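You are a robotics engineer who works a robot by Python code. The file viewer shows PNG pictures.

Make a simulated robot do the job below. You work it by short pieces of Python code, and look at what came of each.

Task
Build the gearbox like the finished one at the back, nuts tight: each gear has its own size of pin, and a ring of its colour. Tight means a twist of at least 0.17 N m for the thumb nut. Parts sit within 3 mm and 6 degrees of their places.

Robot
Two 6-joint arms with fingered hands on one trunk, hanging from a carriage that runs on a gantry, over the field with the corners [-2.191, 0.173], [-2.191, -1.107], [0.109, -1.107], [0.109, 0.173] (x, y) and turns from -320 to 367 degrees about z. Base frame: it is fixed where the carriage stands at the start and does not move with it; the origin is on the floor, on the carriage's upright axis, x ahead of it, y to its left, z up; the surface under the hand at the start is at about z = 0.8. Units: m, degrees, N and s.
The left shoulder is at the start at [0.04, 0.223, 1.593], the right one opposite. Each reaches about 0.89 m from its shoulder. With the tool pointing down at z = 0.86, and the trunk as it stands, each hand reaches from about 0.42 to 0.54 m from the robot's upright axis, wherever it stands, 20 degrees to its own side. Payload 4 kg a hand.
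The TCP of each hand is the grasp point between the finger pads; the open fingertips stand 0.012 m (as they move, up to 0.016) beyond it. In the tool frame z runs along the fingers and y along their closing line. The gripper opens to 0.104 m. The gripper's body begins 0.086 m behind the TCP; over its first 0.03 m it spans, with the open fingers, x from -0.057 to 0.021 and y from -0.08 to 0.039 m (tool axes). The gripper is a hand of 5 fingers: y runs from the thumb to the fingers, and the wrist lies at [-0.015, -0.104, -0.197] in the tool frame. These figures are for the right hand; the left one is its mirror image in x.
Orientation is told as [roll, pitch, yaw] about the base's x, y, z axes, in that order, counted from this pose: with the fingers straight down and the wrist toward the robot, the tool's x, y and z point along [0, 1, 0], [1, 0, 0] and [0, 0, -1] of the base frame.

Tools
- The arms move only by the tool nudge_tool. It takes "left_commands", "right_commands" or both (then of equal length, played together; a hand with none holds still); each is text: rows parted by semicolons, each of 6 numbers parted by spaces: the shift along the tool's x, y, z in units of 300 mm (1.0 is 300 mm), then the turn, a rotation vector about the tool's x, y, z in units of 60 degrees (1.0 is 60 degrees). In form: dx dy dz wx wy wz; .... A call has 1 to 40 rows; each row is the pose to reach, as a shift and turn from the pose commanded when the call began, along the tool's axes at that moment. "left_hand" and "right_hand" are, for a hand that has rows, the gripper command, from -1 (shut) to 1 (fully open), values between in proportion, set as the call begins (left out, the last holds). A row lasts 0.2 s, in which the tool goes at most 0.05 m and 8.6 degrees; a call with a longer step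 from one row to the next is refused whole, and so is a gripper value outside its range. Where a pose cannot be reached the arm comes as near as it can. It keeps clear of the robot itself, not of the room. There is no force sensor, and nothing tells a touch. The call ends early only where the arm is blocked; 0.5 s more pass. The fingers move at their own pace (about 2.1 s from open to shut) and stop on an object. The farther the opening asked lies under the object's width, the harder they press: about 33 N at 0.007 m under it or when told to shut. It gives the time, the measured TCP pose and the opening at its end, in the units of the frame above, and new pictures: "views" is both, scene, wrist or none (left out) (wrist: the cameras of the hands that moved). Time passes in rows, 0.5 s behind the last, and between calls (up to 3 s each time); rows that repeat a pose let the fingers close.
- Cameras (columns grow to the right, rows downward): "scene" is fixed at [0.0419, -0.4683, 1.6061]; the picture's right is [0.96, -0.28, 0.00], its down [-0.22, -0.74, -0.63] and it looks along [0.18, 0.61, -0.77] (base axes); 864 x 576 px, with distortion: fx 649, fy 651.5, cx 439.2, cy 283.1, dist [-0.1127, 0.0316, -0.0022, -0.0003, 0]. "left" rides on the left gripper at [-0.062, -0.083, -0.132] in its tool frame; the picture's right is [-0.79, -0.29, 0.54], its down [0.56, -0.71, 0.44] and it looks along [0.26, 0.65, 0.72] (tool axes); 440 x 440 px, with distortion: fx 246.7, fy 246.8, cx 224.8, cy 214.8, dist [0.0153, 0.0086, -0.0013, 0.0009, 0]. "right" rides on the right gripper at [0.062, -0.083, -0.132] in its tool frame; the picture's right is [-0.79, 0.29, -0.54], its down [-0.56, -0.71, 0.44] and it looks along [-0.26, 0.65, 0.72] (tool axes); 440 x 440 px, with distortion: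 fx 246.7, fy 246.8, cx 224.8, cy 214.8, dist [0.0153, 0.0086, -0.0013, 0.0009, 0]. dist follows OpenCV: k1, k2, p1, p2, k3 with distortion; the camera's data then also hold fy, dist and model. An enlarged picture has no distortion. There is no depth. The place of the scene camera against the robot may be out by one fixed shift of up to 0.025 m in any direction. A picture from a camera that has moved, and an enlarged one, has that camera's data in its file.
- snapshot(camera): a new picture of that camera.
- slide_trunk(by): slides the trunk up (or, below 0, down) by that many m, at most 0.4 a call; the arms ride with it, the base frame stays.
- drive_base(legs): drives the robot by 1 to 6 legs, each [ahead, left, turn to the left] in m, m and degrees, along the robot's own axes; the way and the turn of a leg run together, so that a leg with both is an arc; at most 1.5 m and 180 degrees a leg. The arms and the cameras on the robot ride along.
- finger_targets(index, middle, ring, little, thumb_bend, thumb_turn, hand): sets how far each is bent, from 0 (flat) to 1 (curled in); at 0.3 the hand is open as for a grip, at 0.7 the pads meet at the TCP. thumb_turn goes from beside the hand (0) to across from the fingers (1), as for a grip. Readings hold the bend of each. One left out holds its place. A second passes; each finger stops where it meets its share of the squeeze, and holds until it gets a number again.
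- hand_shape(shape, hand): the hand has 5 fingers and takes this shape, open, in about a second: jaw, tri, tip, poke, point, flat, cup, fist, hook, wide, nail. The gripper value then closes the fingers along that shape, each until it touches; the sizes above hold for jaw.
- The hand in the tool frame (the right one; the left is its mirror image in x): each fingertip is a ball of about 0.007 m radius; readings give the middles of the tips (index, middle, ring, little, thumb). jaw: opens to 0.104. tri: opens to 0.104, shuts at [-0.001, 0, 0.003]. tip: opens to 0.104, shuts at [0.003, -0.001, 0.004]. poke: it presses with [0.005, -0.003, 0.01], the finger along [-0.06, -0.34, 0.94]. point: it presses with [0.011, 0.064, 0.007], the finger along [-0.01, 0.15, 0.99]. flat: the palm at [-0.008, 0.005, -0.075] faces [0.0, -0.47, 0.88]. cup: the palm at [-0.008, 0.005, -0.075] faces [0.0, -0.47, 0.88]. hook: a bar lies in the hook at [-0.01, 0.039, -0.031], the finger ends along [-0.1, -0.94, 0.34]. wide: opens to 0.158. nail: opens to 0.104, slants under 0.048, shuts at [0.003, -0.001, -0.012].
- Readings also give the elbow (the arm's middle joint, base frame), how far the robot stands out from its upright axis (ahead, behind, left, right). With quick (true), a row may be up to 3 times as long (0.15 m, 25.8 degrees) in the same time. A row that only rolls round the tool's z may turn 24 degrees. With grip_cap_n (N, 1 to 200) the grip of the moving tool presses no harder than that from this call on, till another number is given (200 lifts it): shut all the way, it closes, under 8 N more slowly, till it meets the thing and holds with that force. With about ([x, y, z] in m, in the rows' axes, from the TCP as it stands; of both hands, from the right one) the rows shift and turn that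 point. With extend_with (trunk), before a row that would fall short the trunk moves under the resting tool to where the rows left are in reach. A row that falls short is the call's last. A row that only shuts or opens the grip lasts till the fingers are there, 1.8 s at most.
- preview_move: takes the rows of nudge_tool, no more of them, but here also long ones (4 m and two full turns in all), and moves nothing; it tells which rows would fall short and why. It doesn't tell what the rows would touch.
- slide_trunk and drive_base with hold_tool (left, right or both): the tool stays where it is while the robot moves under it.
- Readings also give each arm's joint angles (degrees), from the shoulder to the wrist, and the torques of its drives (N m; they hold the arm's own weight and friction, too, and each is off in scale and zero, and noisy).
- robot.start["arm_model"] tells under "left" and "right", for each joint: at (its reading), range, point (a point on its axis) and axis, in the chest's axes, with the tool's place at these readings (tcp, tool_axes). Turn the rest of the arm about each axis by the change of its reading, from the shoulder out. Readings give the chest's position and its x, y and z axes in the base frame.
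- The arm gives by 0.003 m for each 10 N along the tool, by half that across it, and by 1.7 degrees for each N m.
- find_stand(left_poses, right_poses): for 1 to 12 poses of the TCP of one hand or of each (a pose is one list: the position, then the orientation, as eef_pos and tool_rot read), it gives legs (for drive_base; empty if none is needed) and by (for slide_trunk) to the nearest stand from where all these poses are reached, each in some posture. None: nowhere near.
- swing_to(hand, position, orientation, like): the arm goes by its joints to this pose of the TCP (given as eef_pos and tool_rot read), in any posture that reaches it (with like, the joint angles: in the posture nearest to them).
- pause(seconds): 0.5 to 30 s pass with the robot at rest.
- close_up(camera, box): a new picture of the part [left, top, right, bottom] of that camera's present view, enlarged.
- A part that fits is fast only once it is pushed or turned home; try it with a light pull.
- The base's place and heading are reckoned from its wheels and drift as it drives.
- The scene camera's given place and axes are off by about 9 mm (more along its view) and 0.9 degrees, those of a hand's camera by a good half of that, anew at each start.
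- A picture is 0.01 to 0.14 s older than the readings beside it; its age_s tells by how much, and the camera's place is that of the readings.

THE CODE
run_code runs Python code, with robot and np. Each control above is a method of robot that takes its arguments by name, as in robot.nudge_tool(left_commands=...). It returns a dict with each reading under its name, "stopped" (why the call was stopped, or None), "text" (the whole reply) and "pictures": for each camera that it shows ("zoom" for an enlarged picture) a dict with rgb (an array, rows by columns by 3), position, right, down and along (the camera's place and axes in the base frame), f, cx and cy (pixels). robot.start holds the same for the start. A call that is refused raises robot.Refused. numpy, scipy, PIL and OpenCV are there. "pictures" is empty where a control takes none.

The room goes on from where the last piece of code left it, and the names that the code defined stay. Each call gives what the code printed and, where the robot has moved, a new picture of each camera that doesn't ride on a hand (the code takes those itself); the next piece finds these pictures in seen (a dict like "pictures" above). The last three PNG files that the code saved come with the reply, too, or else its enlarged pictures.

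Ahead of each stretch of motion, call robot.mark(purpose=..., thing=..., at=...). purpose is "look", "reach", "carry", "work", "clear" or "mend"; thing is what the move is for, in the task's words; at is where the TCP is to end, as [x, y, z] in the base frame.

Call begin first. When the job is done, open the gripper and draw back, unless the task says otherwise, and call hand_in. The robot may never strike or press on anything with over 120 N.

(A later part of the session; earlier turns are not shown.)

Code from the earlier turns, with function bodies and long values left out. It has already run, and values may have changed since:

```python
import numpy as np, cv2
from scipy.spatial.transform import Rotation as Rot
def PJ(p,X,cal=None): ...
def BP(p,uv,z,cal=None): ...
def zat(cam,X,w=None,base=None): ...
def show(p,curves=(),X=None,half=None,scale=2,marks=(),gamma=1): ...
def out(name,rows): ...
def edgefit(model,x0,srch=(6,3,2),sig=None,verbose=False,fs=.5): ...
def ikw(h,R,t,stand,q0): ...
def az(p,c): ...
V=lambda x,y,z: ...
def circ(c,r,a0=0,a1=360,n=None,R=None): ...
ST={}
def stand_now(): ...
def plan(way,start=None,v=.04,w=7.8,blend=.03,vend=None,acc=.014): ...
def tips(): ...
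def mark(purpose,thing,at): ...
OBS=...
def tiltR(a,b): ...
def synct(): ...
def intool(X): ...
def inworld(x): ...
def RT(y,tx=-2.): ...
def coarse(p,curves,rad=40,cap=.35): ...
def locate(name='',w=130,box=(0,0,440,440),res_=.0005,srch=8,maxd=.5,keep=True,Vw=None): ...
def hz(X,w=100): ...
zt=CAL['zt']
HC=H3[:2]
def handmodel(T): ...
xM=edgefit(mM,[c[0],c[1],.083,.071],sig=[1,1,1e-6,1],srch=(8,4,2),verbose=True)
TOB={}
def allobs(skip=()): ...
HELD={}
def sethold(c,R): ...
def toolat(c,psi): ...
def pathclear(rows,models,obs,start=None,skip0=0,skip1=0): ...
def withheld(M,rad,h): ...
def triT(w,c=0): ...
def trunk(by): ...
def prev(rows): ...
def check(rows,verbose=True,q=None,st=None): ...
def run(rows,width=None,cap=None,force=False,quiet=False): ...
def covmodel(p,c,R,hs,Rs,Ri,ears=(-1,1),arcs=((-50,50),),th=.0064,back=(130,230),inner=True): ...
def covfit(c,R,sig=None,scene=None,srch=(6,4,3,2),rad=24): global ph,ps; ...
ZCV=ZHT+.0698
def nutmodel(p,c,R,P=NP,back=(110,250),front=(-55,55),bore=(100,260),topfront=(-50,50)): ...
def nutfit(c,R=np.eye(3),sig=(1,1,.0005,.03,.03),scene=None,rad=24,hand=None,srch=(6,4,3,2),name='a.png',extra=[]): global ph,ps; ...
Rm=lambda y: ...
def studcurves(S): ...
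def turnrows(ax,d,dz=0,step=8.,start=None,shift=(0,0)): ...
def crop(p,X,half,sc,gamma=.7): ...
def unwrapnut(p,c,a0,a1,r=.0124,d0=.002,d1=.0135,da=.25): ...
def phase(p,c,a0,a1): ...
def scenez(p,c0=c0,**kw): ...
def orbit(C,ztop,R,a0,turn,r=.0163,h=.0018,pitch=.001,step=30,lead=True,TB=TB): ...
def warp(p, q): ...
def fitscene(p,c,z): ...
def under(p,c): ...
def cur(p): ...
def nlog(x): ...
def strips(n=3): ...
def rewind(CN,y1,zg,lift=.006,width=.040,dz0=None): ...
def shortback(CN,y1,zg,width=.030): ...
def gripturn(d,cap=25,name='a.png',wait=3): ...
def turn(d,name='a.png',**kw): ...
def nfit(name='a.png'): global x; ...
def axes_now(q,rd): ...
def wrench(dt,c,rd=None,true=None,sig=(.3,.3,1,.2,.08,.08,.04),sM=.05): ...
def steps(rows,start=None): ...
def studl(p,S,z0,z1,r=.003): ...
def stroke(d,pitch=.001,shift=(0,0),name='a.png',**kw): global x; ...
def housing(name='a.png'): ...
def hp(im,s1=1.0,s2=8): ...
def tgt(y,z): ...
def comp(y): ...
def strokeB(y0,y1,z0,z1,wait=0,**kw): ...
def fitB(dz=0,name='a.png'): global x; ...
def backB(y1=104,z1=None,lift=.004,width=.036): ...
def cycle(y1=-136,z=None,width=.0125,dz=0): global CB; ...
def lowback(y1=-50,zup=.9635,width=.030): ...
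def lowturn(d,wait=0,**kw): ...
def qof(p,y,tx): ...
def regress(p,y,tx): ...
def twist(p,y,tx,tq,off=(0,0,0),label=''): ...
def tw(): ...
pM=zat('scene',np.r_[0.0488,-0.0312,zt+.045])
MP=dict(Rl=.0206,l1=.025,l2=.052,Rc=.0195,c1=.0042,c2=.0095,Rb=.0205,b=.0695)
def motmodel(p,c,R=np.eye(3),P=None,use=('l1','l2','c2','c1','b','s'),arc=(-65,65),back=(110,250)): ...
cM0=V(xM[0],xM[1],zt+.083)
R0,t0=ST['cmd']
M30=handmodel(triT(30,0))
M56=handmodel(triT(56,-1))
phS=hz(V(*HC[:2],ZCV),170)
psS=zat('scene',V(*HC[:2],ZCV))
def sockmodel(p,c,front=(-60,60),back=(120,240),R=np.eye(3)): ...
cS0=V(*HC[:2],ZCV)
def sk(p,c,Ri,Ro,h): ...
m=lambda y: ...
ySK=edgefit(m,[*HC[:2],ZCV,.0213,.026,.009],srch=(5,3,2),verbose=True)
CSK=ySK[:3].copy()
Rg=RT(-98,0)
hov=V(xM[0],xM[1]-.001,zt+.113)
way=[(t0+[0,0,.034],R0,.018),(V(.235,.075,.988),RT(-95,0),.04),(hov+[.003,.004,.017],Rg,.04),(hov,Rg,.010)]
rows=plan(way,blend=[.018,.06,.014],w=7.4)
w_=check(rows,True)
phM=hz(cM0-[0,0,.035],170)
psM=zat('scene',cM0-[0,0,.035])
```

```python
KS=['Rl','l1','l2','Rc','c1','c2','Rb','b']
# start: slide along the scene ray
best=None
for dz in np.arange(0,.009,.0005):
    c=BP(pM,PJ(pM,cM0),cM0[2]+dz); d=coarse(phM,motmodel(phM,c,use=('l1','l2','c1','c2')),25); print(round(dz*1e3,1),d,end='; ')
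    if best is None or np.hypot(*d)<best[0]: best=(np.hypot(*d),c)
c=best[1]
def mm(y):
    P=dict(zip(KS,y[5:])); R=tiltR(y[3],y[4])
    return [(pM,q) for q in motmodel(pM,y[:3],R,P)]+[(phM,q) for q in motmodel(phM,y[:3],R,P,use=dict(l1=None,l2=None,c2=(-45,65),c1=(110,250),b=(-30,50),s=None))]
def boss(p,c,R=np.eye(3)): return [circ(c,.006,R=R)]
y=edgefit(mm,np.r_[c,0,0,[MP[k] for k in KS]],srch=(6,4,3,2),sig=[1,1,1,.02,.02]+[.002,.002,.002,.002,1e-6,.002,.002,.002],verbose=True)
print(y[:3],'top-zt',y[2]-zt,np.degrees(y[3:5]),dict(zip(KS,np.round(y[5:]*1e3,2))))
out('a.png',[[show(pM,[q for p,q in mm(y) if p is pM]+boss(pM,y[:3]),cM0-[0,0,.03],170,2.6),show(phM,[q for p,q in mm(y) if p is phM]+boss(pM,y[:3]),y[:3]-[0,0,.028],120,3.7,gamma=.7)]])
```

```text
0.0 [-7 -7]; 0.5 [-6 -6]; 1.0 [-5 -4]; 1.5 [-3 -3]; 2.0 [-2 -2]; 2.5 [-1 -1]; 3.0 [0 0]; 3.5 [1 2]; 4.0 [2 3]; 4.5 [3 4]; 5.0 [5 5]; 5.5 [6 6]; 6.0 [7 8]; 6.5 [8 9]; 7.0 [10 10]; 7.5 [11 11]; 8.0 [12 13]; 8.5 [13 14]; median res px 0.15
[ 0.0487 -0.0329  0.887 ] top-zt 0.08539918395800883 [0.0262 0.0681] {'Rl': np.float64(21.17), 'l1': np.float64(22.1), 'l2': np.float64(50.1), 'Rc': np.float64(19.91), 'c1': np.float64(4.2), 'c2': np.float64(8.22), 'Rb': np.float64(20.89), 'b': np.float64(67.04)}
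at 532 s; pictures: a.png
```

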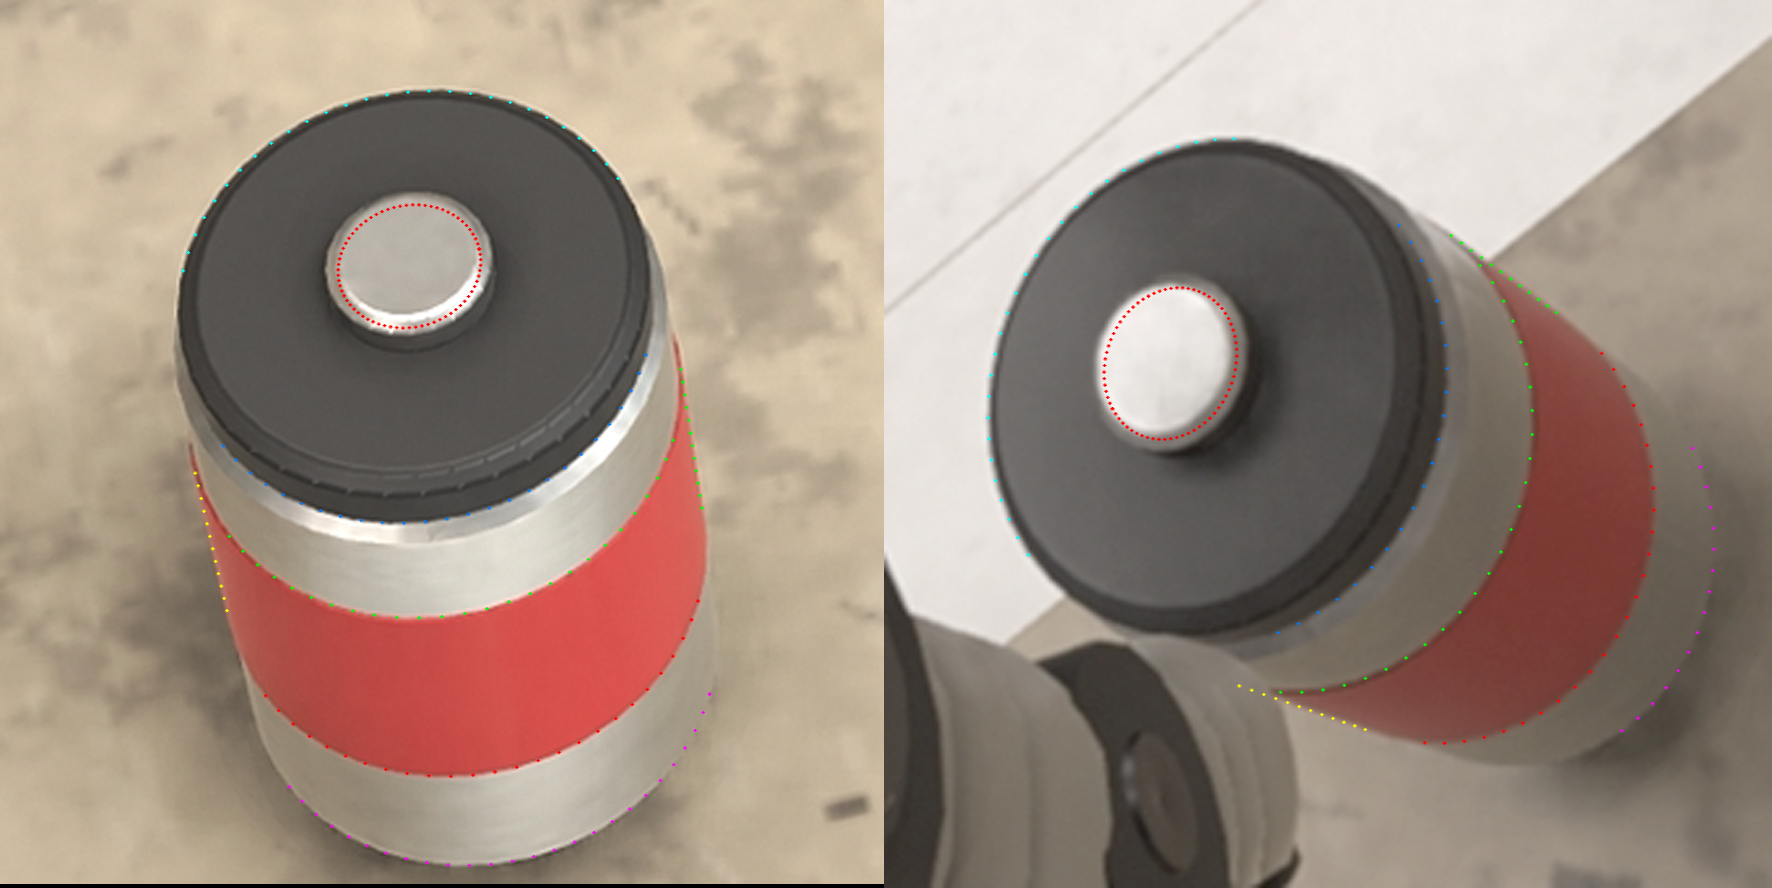

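```python
MP.update(dict(zip(KS,y[5:]))); cM=y[:3].copy(); MB=.0681; MT=cM[2]-zt
OBS['motor']=TOB['motor']=(cM[:2].copy(),.0212,cM[2]-.003)
synct(); R0,t0=ST['cmd']; Rg=RT(-98,0); g=cM+[0,0,-.017]-np.r_[(Rg@V(.0005,-.0003,0))[:2],0]
rows=plan([(g+[0,0,.030],Rg,.010),(g+[0,0,.008],Rg,.012),(g,Rg,.006)],blend=.004)
print(len(rows),steps(rows),pathclear(rows,[handmodel(triT(55,-.3))],allobs())); check(rows)
run(rows); locate('',keep=False); print('motor in tool',intool(cM)*1e3); tips()
def motfit(c,R=np.eye(3),hand=dict(l1=(0,70),l2=(-10,70),c2=(-20,65),c1=(110,250),s=(1,)),scene=dict(l2=None,b=None,s=None),sig=(1,1,1,.05,.05),rad=20,name='a.png',extra=lambda p:[],sc=2.0):
    global phM,psM
    phM=hz(c-[0,0,.03],170); psM=zat('scene',c-[0,0,.04])
    def m(y):
        R_=tiltR(y[3],y[4]); return [(phM,q) for q in motmodel(phM,y[:3],R_,use=hand)]+([(psM,q) for q in motmodel(psM,y[:3],R_,use=scene)] if scene else [])
    y=np.r_[c,Rot.from_matrix(R).as_rotvec()[:2]]
    y=edgefit(m,y,srch=(10,6,4,3,2),sig=list(sig),verbose=True); R_=tiltR(y[3],y[4])
    print('motor',y[:3],'tilt',np.round(np.degrees(y[3:]),2),'in tool',np.round(intool(y[:3])*1e3,2),'bottom',y[:3]-R_[:,2]*MB,'tip',y[:3]-R_[:,2]*MT)
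    if name: out(name,[[show(psM,[q for p,q in m(y) if p is psM]+extra(psM),c-[0,0,.04],220,sc,gamma=.8),show(phM,[q for p,q in m(y) if p is phM]+extra(phM),scale=2,gamma=.7)]])
    return y
y=motfit(cM)
```

```text
5 (np.float64(0.011761409477819257), np.float64(0.12164370367667758)) (6, 'motor', 2)
rows 5 margin 14 sv 0.098 err 0.0000 maxdq 3 elbow zmin 1.25 ymax 0.07 [ -48.   -8.  117.   34.  -71. -102.] clear (0.081, 'wrist-motor')
   shoulder min -9.3
rows 5 margin 14 sv 0.098 err 0.0000 maxdq 3 elbow zmin 1.25 ymax 0.07 [ -48.   -8.  117.   34.  -71. -102.] clear (0.081, 'wrist-motor')
   shoulder min -9.3
t=533.2 tcp [ 0.049  -0.0326  0.8699] rpy [ -0.1   -0.1  -97.62] meas-cmd mm [ 0.8  0.5 -0.1] deg [-0.09  0.11  0.38] w 0.0545
locate  162 med 0.028 sd 0.16 tcp [ 0.049  -0.0328  0.8696] [ -0.04  -0.02 -97.66] true-read [-0.43 -0.79 -0.08] true-cmd [ 0.82  0.35 -0.38] [-0.01  0.04  0.34]
motor in tool [ -0.2724   0.1646 -17.3761]
tips [[-9.1, 35.1, 4.8], [9.8, 35.0, 4.9], [26.2, -6.8, -55.9], [41.7, -10.1, -62.3], [0.1, -35.7, 2.7]] bend [0.49, 0.49, 0.95, 0.96, 0.5, 1.0]
median res px 0.17
motor [ 0.0487 -0.0329  0.887 ] tilt [ 0.01 -0.05] in tool [ -0.33   0.19 -17.34] bottom [ 0.0487 -0.0329  0.8189] tip [ 0.0487 -0.0329  0.8016]
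at 533 s; pictures: scene, a.png
```

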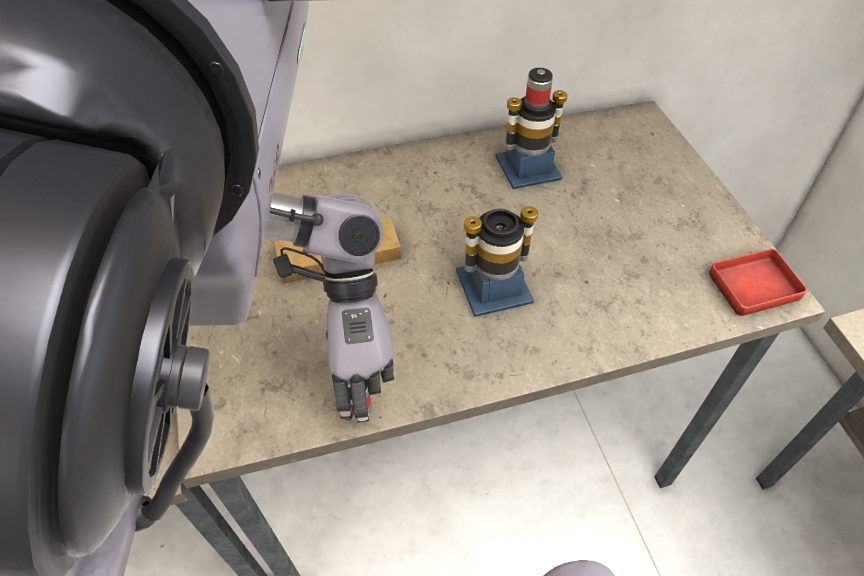

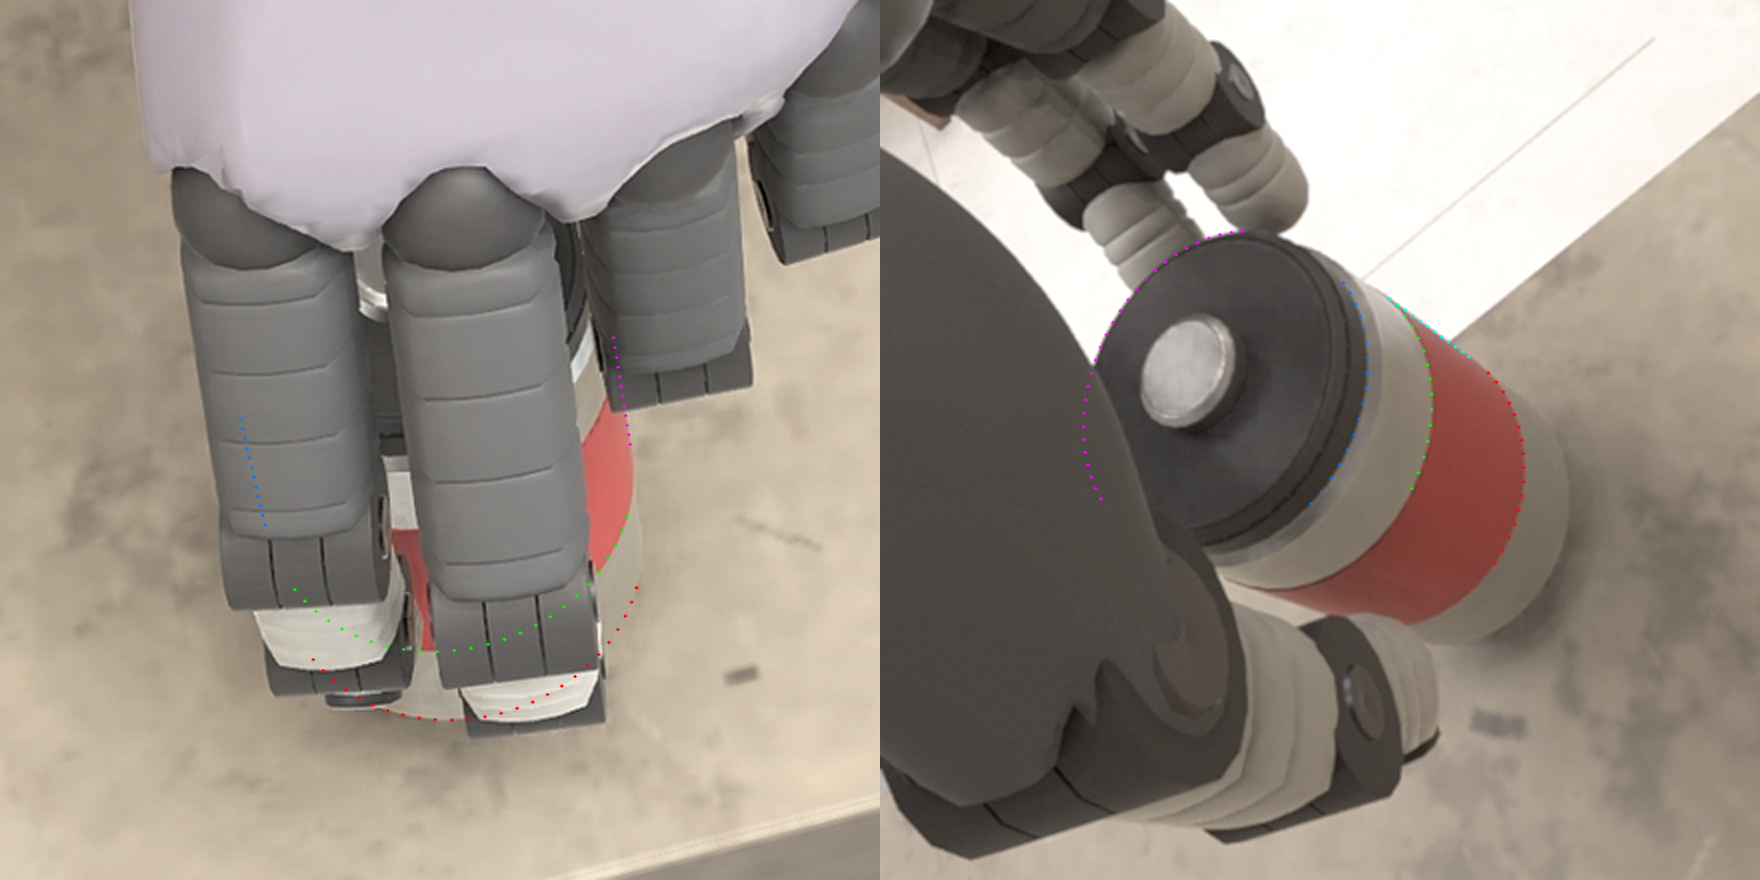

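```python
synct(); R,t=ST['cmd']; p=t+np.r_[(R@V(-.0007,.0003,0))[:2],0]
run([(R,p)]*4,width=0,cap=18); tips(); locate('',keep=False)
HM_=dict(l1=(-35,70),l2=(-35,70),c2=(-45,65),c1=(110,185),b=(-30,60),s=(1,))
y=motfit(cM,hand=HM_,scene=None,sig=(1,1,.0003,.05,.05))
```

```text
rows 4 margin 15 sv 0.112 err 0.0000 maxdq 0 elbow zmin 1.25 ymax 0.07 [ -48.   -8.  117.   34.  -71. -101.] clear (0.081, 'wrist-motor')
   shoulder min -7.7
t=535.1 tcp [ 0.0484 -0.0346  0.8683] rpy [ -0.2   -0.1  -97.62] meas-cmd mm [ 0.1 -1.7 -1.3] deg [-0.06  0.17  0.04] w 0.0354
tips [[-8.7, 22.5, 2.9], [9.8, 23.9, 4.2], [25.9, -7.3, -62.6], [42.4, -10.0, -66.5], [-0.3, -25.7, 2.8]] bend [0.58, 0.57, 0.99, 1.0, 0.56, 1.0]
locate  160 med 0.032 sd 0.18 tcp [ 0.0477 -0.0336  0.8693] [ -0.07   0.03 -97.65] true-read [ 0.45 -0.39 -0.09] true-cmd [-0.55 -0.6  -0.38] [0.05 0.03 0.02]
median res px 0.14
motor [ 0.0491 -0.0325  0.887 ] tilt [-0.16  0.26] in tool [  1.2   -1.21 -17.77] bottom [ 0.0488 -0.0327  0.8189] tip [ 0.0487 -0.0328  0.8016]
at 535 s; pictures: scene, a.png
```

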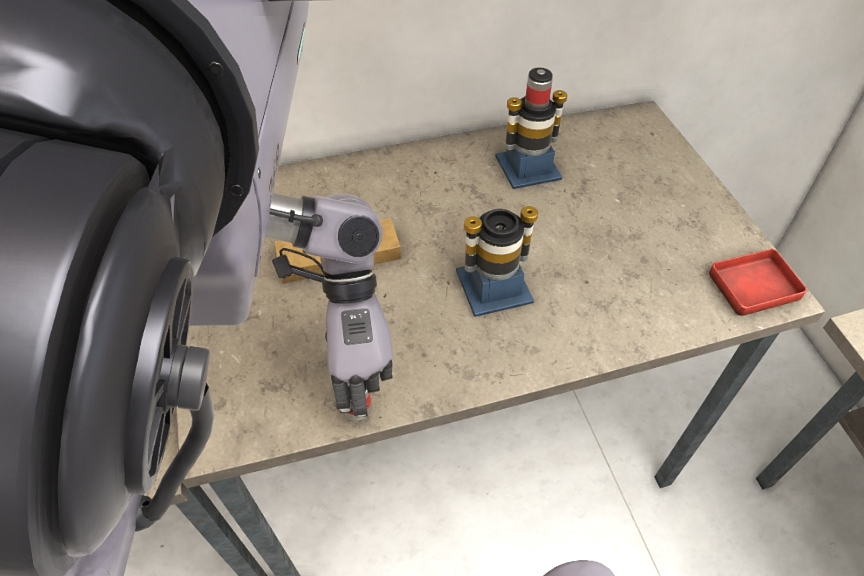

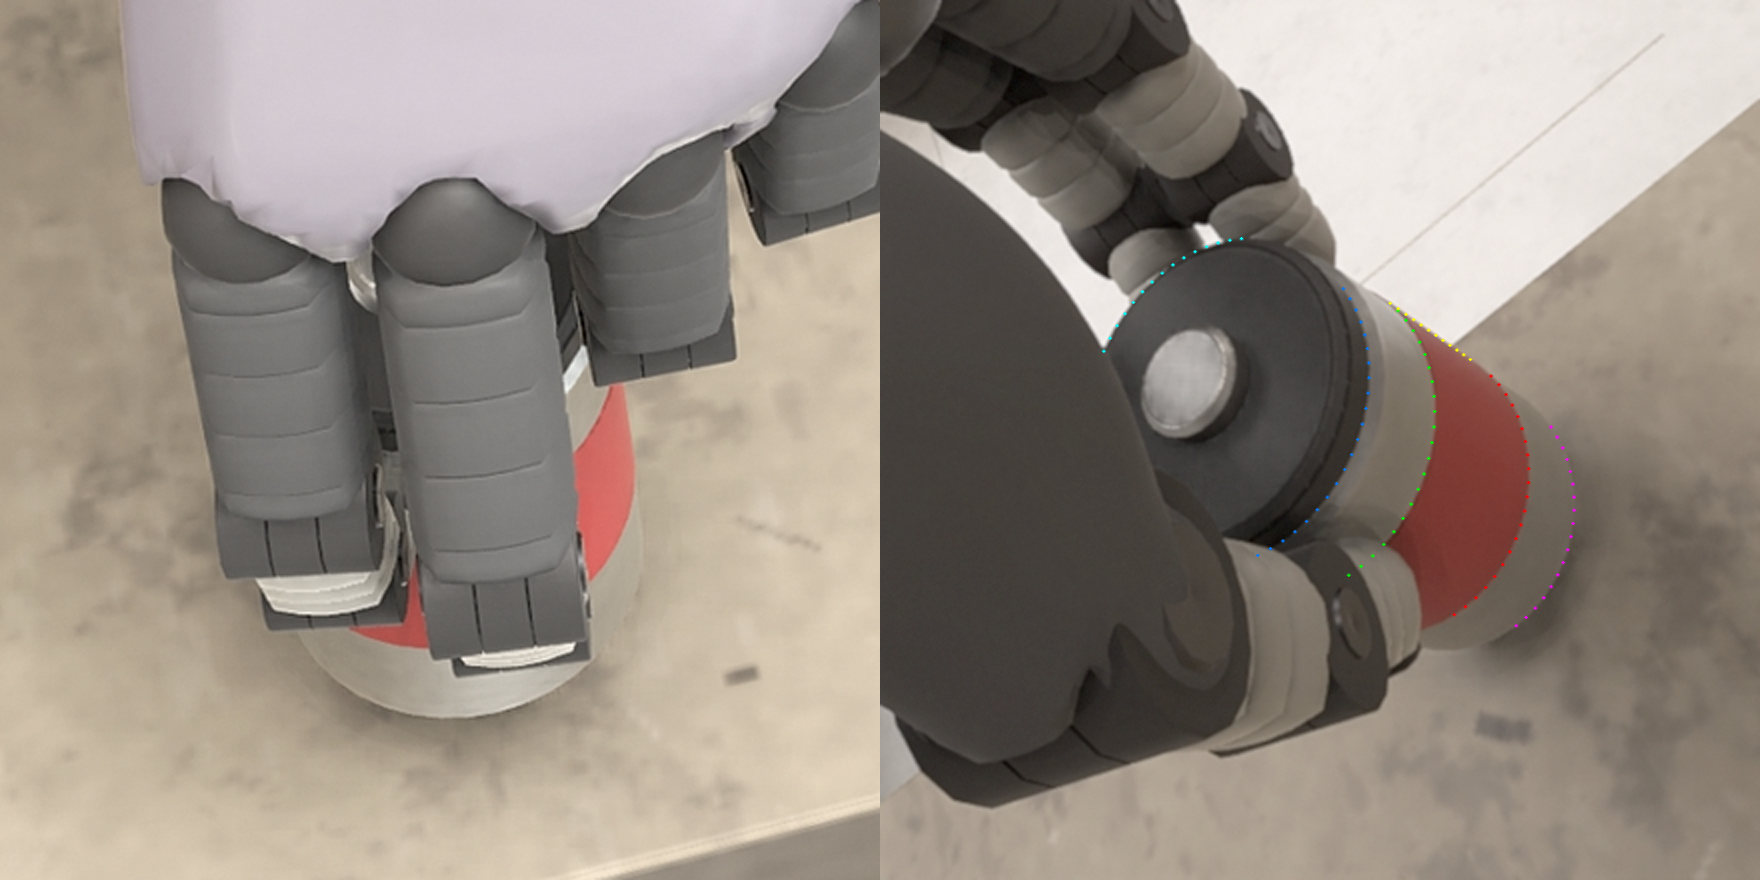

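```python
sethold(y[:3],tiltR(y[3],y[4])); synct()
for d in (OBS,TOB): d.pop('motor',None)
mark('carry','motor',V(*CSK[:2],.9923)); trunk(.07); tips(); locate('',keep=False)
HM_=dict(l1=(-8,70),l2=(-22,70),c2=(-30,65),c1=(110,185),b=(-30,60),s=(1,))
y=motfit(inworld(HELD['c']),ST['true'][0]@HELD['R'],hand=HM_,scene=dict(b=(-50,65)),sig=(1,1,.003,.05,.05))
```

```text
t=536.5 tcp [ 0.0476 -0.0337  0.9383] rpy [ -0.2   -0.1  -97.62] meas-cmd mm [-0.1 -0.2 -1. ] deg [-0.11  0.15  0.03] w 0.0337
[-0.0412, -0.1486, 1.563]
tips [[-7.8, 22.3, 4.0], [10.3, 23.3, 3.9], [27.5, -5.3, -65.7], [42.9, -6.9, -71.2], [-0.3, -25.7, 2.8]] bend [0.58, 0.58, 1.0, 1.0, 0.57, 1.0]
locate  251 med 0.026 sd 0.22 tcp [ 0.048  -0.0334  0.9385] [ -0.03   0.03 -97.67] true-read [ 1.62  0.07 -0.36] true-cmd [ 0.26  0.19 -0.8 ] [-0.   -0.03 -0.02]
median res px 0.16
motor [ 0.0492 -0.0322  0.956 ] tilt [-0.22 -0.33] in tool [  1.08  -1.33 -17.59] bottom [ 0.0496 -0.0325  0.8879] tip [ 0.0497 -0.0325  0.8706]
at 536 s; pictures: scene, a.png
```

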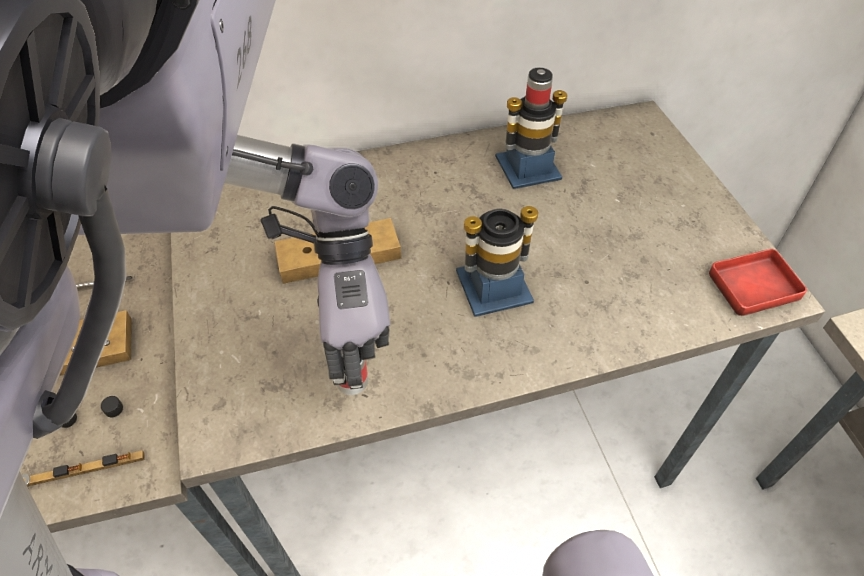

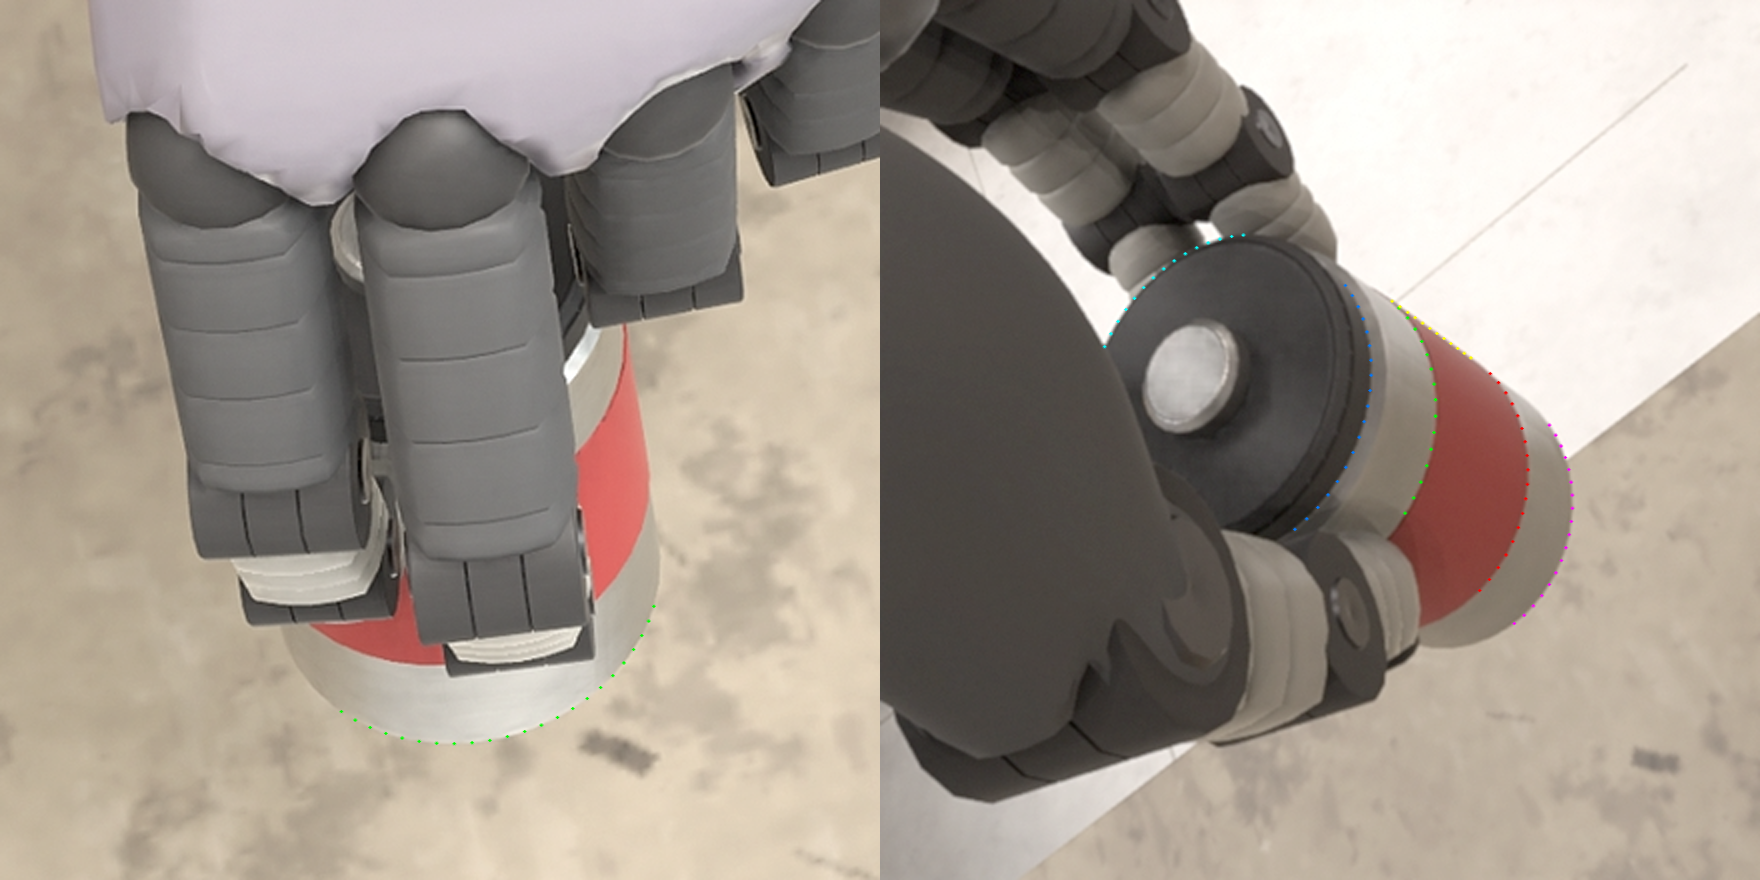

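```python
sethold(y[:3],tiltR(y[3],y[4])); synct(); R0,t0=ST['cmd']
Mh=withheld(withheld(handmodel(triT(35,-1)),.021,MB),.007,MT)
goal,Rg=toolat(V(*CSK[:2],CSK[2]+.005+MT),-98)
way=[(V(.19,.055,1.040),Rg,.04),(goal+[0,0,.029],Rg,.03),(goal+[0,0,.012],Rg,.010),(goal,Rg,.006)]
rows=plan(way,blend=[.08,.014,.004],w=7.4,acc=.011)
ob=allobs(('socket','housing'))
print(len(rows),steps(rows),pathclear(rows,[Mh],ob),pathclear(rows[:-3],[Mh],allobs())); w_=check(rows,True); print(prev(rows)); print(np.round([r[1] for r in rows],3))
```

```text
15 (np.float64(0.038727538329064254), np.float64(0.10023080730876446)) (10, 'nutA', 14) (15, 'nutA', 9)
rows 15 margin 15 sv 0.074 err 0.0000 maxdq 9 elbow zmin 1.30 ymax 0.33 [-23.  43. 109.  76. -72. -80.] clear (0.15, 'wrist-nutB')
   shoulder min -7.0
every row is in reach
left fingertips at the last pose, as now bent (base frame): [[0.296, 0.108, 1.012], [0.314, 0.105, 1.012], [0.335, 0.13, 1.081], [0.351, 0.13, 1.086], [0.311, 0.155, 1.013]]
[[ 0.054 -0.03   0.943]
 [ 0.067 -0.021  0.952]
 [ 0.088 -0.008  0.967]
 [ 0.116  0.009  0.987]
 [ 0.144  0.027  1.007]
 [ 0.172  0.044  1.023]
 [ 0.2    0.062  1.033]
 [ 0.226  0.078  1.04 ]
 [ 0.252  0.095  1.042]
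 [ 0.276  0.11   1.043]
 [ 0.297  0.124  1.043]
 [ 0.306  0.13   1.035]
 [ 0.306  0.13   1.026]
 [ 0.306  0.13   1.02 ]
 [ 0.306  0.13   1.015]]
at 536 s; pictures: scene
```

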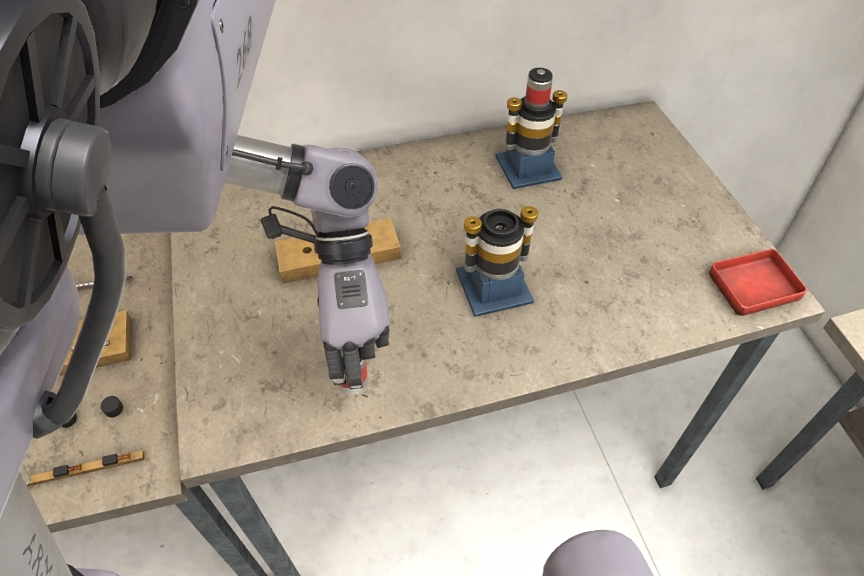

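```python
mark('carry','motor',goal-[0,0,.0225]); run(rows); tips(); locate('',keep=False)
ex=lambda p:[circ(CSK+[0,0,.009],.0259,az(p,CSK)-60,az(p,CSK)+60),circ(CSK+[0,0,.010],.0223,az(p,CSK)-50,az(p,CSK)+50)]
y=motfit(inworld(HELD['c']),ST['true'][0]@HELD['R'],hand=HM_,scene=dict(b=(-60,65),l2=(-40,60)),sig=(1,1,.003,.05,.05),extra=ex)
R_=tiltR(y[3],y[4]); print('bottom-axis',(y[:3]-R_[:,2]*MB-CSK)*1e3,'tip-axis',(y[:3]-R_[:,2]*MT-CSK)*1e3,ST['rd']['left_joint torques'])
```

```text
rows 15 margin 15 sv 0.074 err 0.0000 maxdq 9 elbow zmin 1.30 ymax 0.33 [-23.  43. 109.  76. -72. -80.] clear (0.15, 'wrist-nutB')
   shoulder min -7.0
t=540.0 tcp [0.3064 0.1299 1.0152] rpy [ -0.2    0.   -98.12] meas-cmd mm [0.2 0.1 0.4] deg [-0.23 -0.15 -0.12] w 0.0334
tips [[-7.8, 22.3, 4.0], [10.3, 23.3, 3.9], [27.5, -5.3, -65.7], [42.9, -6.9, -71.2], [-0.3, -25.7, 2.8]] bend [0.58, 0.58, 1.0, 1.0, 0.57, 1.0]
locate  613 med 0.033 sd 0.06 tcp [0.3064 0.1284 1.0159] [ -0.15  -0.01 -98.18] true-read [ 0.68 -0.7  -0.08] true-cmd [ 0.22 -1.4   1.14] [-0.25 -0.2  -0.18]
median res px 0.14
motor [0.3078 0.1294 1.0331] tilt [-0.04 -0.19] in tool [  1.21  -1.2  -17.18] bottom [0.308  0.1294 0.965 ] tip [0.3081 0.1294 0.9477]
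bottom-axis [ 0.5002 -1.5206 23.0361] tip-axis [ 0.5582 -1.5341  5.737 ] [3.19, 11.1, -0.41, 5.38, -0.02, 0.2, -0.01]
at 540 s; pictures: scene, a.png
```

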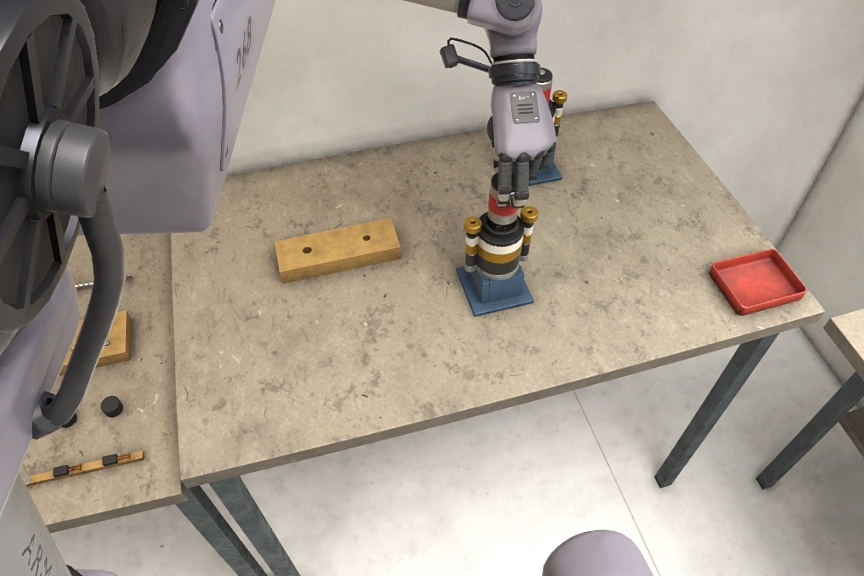

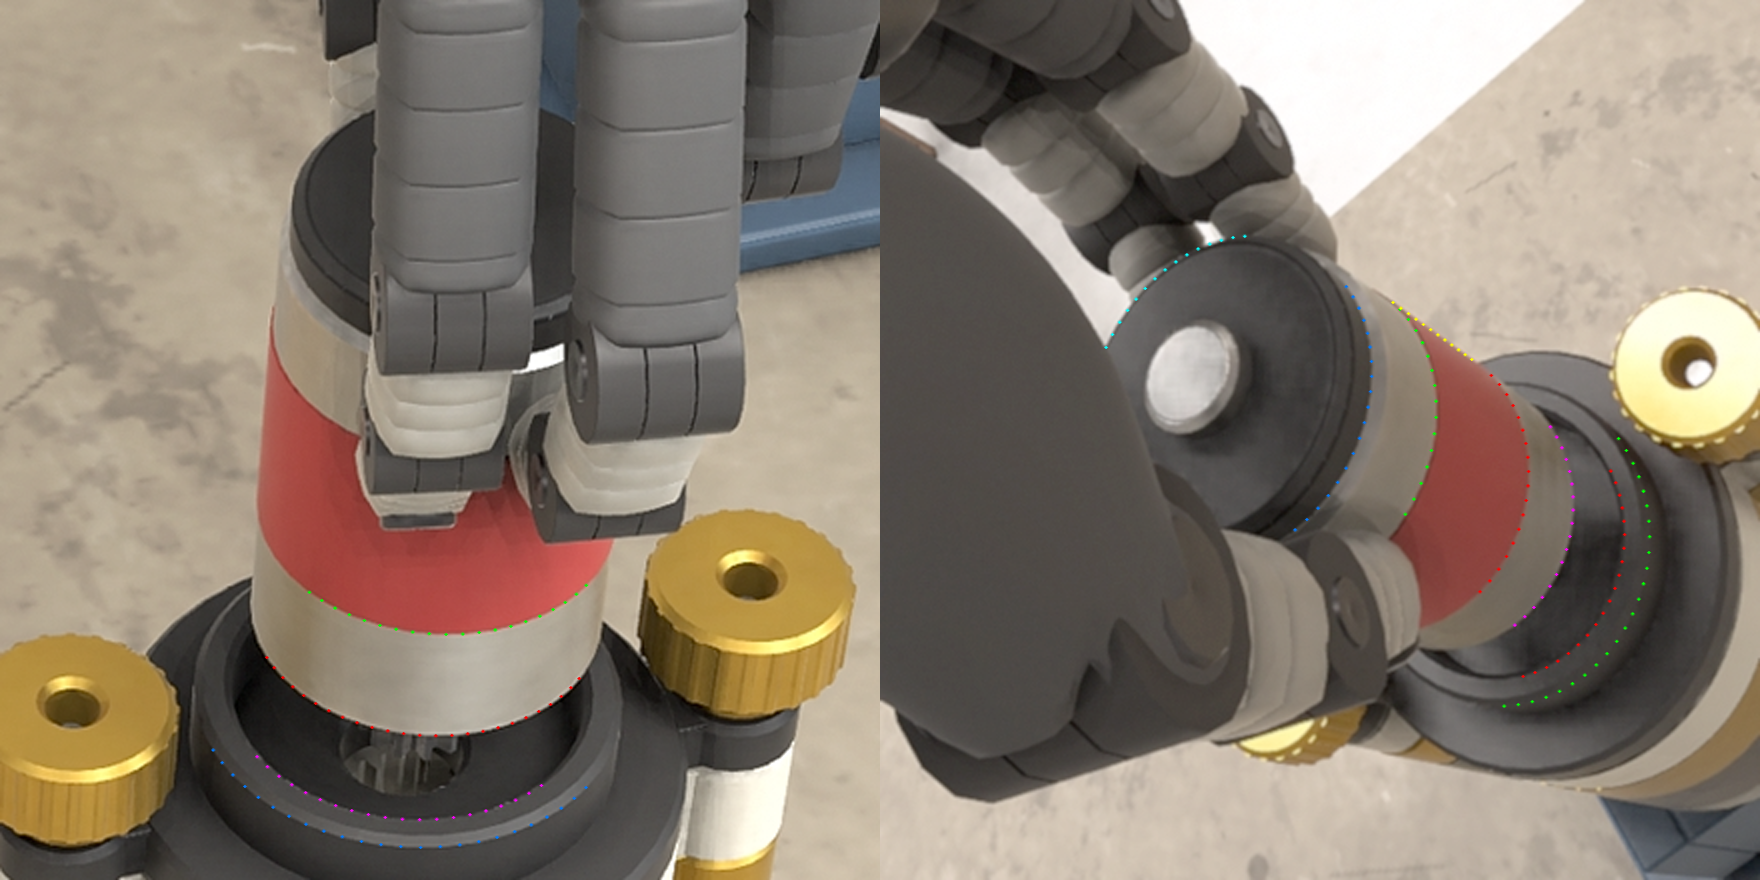

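```python
tqH=np.array(ST['rd']['left_joint torques'])
sethold(y[:3],R_); synct(); R,t=ST['cmd']; d=np.r_[CSK[:2]-(y[:3]-R_[:,2]*.075)[:2],0]; print(d)
rows=[(R,t+d*.7-[0,0,.0008]),(R,t+d-[0,0,.003]),(R,t+d-[0,0,.006]),(R,t+d-[0,0,.009]),(R,t+d-[0,0,.011])]
run(rows); locate('',keep=False)
def mf():
    global y,R_
    y=motfit(inworld(HELD['c']),ST['true'][0]@HELD['R'],hand=HM_,scene=SM_,sig=(1,1,.003,.05,.05),extra=ex)
    R_=tiltR(y[3],y[4]); print('bottom-axis',(y[:3]-R_[:,2]*MB-CSK)*1e3,'tip-axis',(y[:3]-R_[:,2]*MT-CSK)*1e3,'dtq',np.array(ST['rd']['left_joint torques'])-tqH)
SM_=dict(b=(-60,65),l2=(-40,60)); mf()
```

```text
[-0.0005  0.0015  0.    ]
rows 5 margin 35 sv 0.094 err 0.0000 maxdq 1 elbow zmin 1.31 ymax 0.30 [-22.  41. 107.  75. -73. -82.] clear (0.14, 'wrist-nutB')
   shoulder min 41.1
t=541.2 tcp [0.305  0.1325 1.0044] rpy [ -0.3    0.   -98.12] meas-cmd mm [-0.9  2.5 -0.5] deg [0.03 0.14 0.06] w 0.0334
locate  617 med 0.033 sd 0.06 tcp [0.3057 0.1308 1.0053] [ -0.15   0.02 -98.15] true-read [ 0.39 -0.34  1.01] true-cmd [-0.2   0.82  0.37] [ 0.03 -0.01  0.02]
median res px 0.17
motor [0.3071 0.1317 1.0223] tilt [ 0.  -0.1] in tool [  1.28  -1.13 -17.01] bottom [0.3072 0.1317 0.9542] tip [0.3073 0.1317 0.9369]
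bottom-axis [-0.2746  0.7872 12.235 ] tip-axis [-0.2455  0.7877 -5.0641] dtq [ 0.75 -0.84  0.04 -0.12 -0.01 -0.16 -0.05]
at 541 s; pictures: scene, a.png
```

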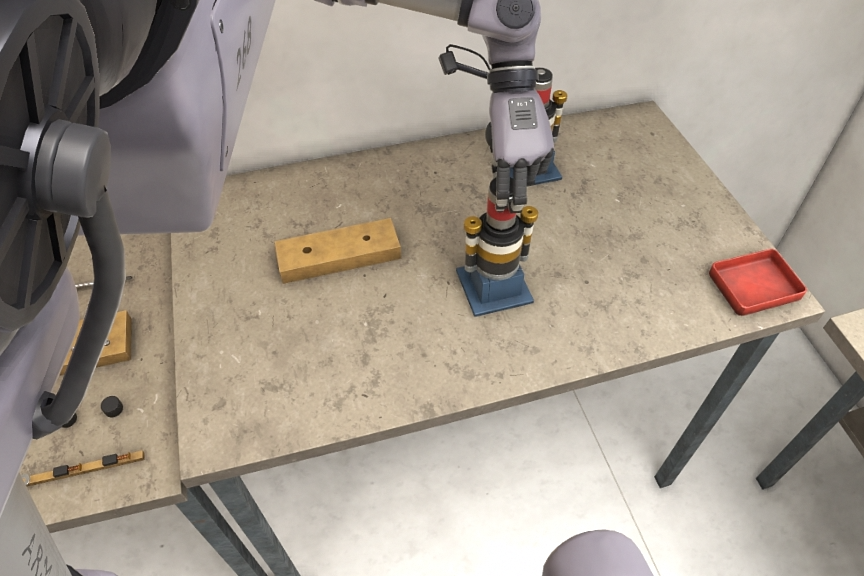

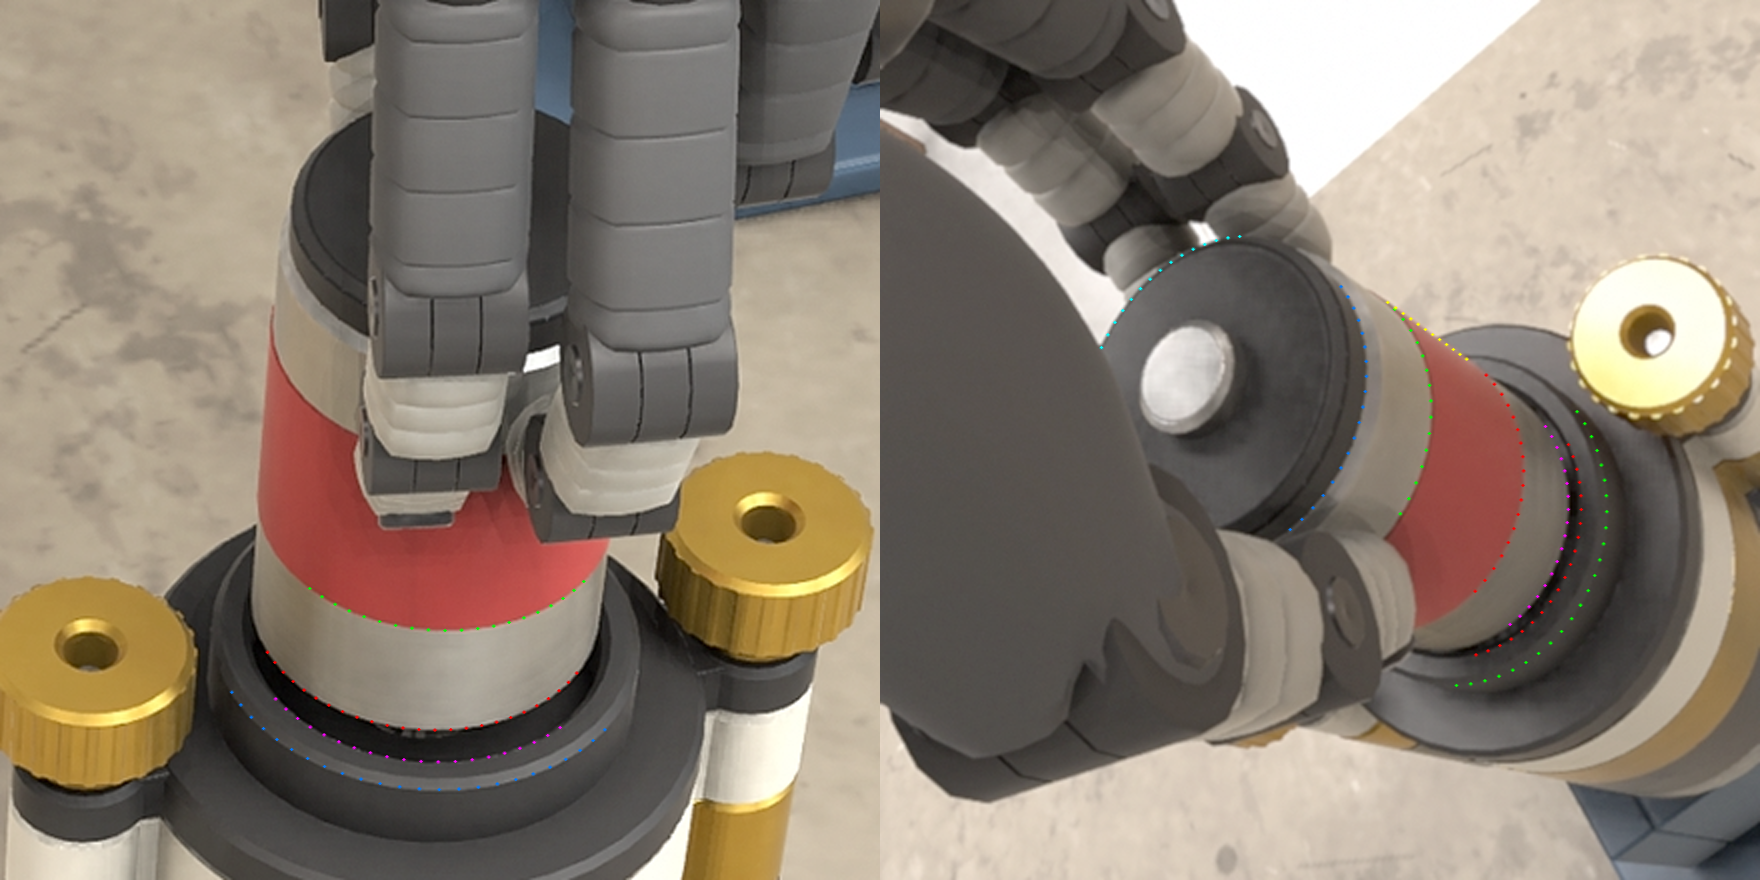

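```python
sethold(y[:3],R_); synct(); R,t=ST['cmd']; d=V(.00025,-.0006,0)
rows=[(R,t+d-[0,0,.0005]),(R,t+d-[0,0,.002]),(R,t+d-[0,0,.004]),(R,t+d-[0,0,.006]),(R,t+d-[0,0,.0072])]
run(rows); locate('',keep=False)
HM_=dict(l1=(-8,70),l2=(-22,70),c2=(-30,65),c1=(110,185),s=(1,)); SM_=dict(l2=(-60,60),s=(-1,)); mf()
```

```text
rows 5 margin 37 sv 0.098 err 0.0000 maxdq 0 elbow zmin 1.31 ymax 0.30 [-22.  40. 105.  75. -73. -83.] clear (0.133, 'wrist-nutB')
   shoulder min 40.0
t=542.7 tcp [0.3065 0.1315 0.9974] rpy [ -0.2    0.1  -98.12] meas-cmd mm [ 0.6  1.3 -0.7] deg [0.09 0.04 0.03] w 0.0326
locate  626 med 0.033 sd 0.05 tcp [0.3066 0.1293 0.9981] [ -0.12   0.04 -98.17] true-read [ 0.63 -1.66  1.52] true-cmd [ 0.67 -0.82  0.04] [ 0.01 -0.03 -0.01]
median res px 0.17
motor [0.3081 0.1299 1.0148] tilt [0.49 0.23] in tool [  1.42  -0.75 -16.64] bottom [0.3078 0.1304 0.9467] tip [0.3078 0.1306 0.9294]
bottom-axis [ 0.3213 -0.454   4.7155] tip-axis [  0.2507  -0.3072 -12.5829] dtq [ 0.58 -0.95  0.05 -0.24  0.01 -0.09 -0.08]
at 543 s; pictures: scene, a.png
```

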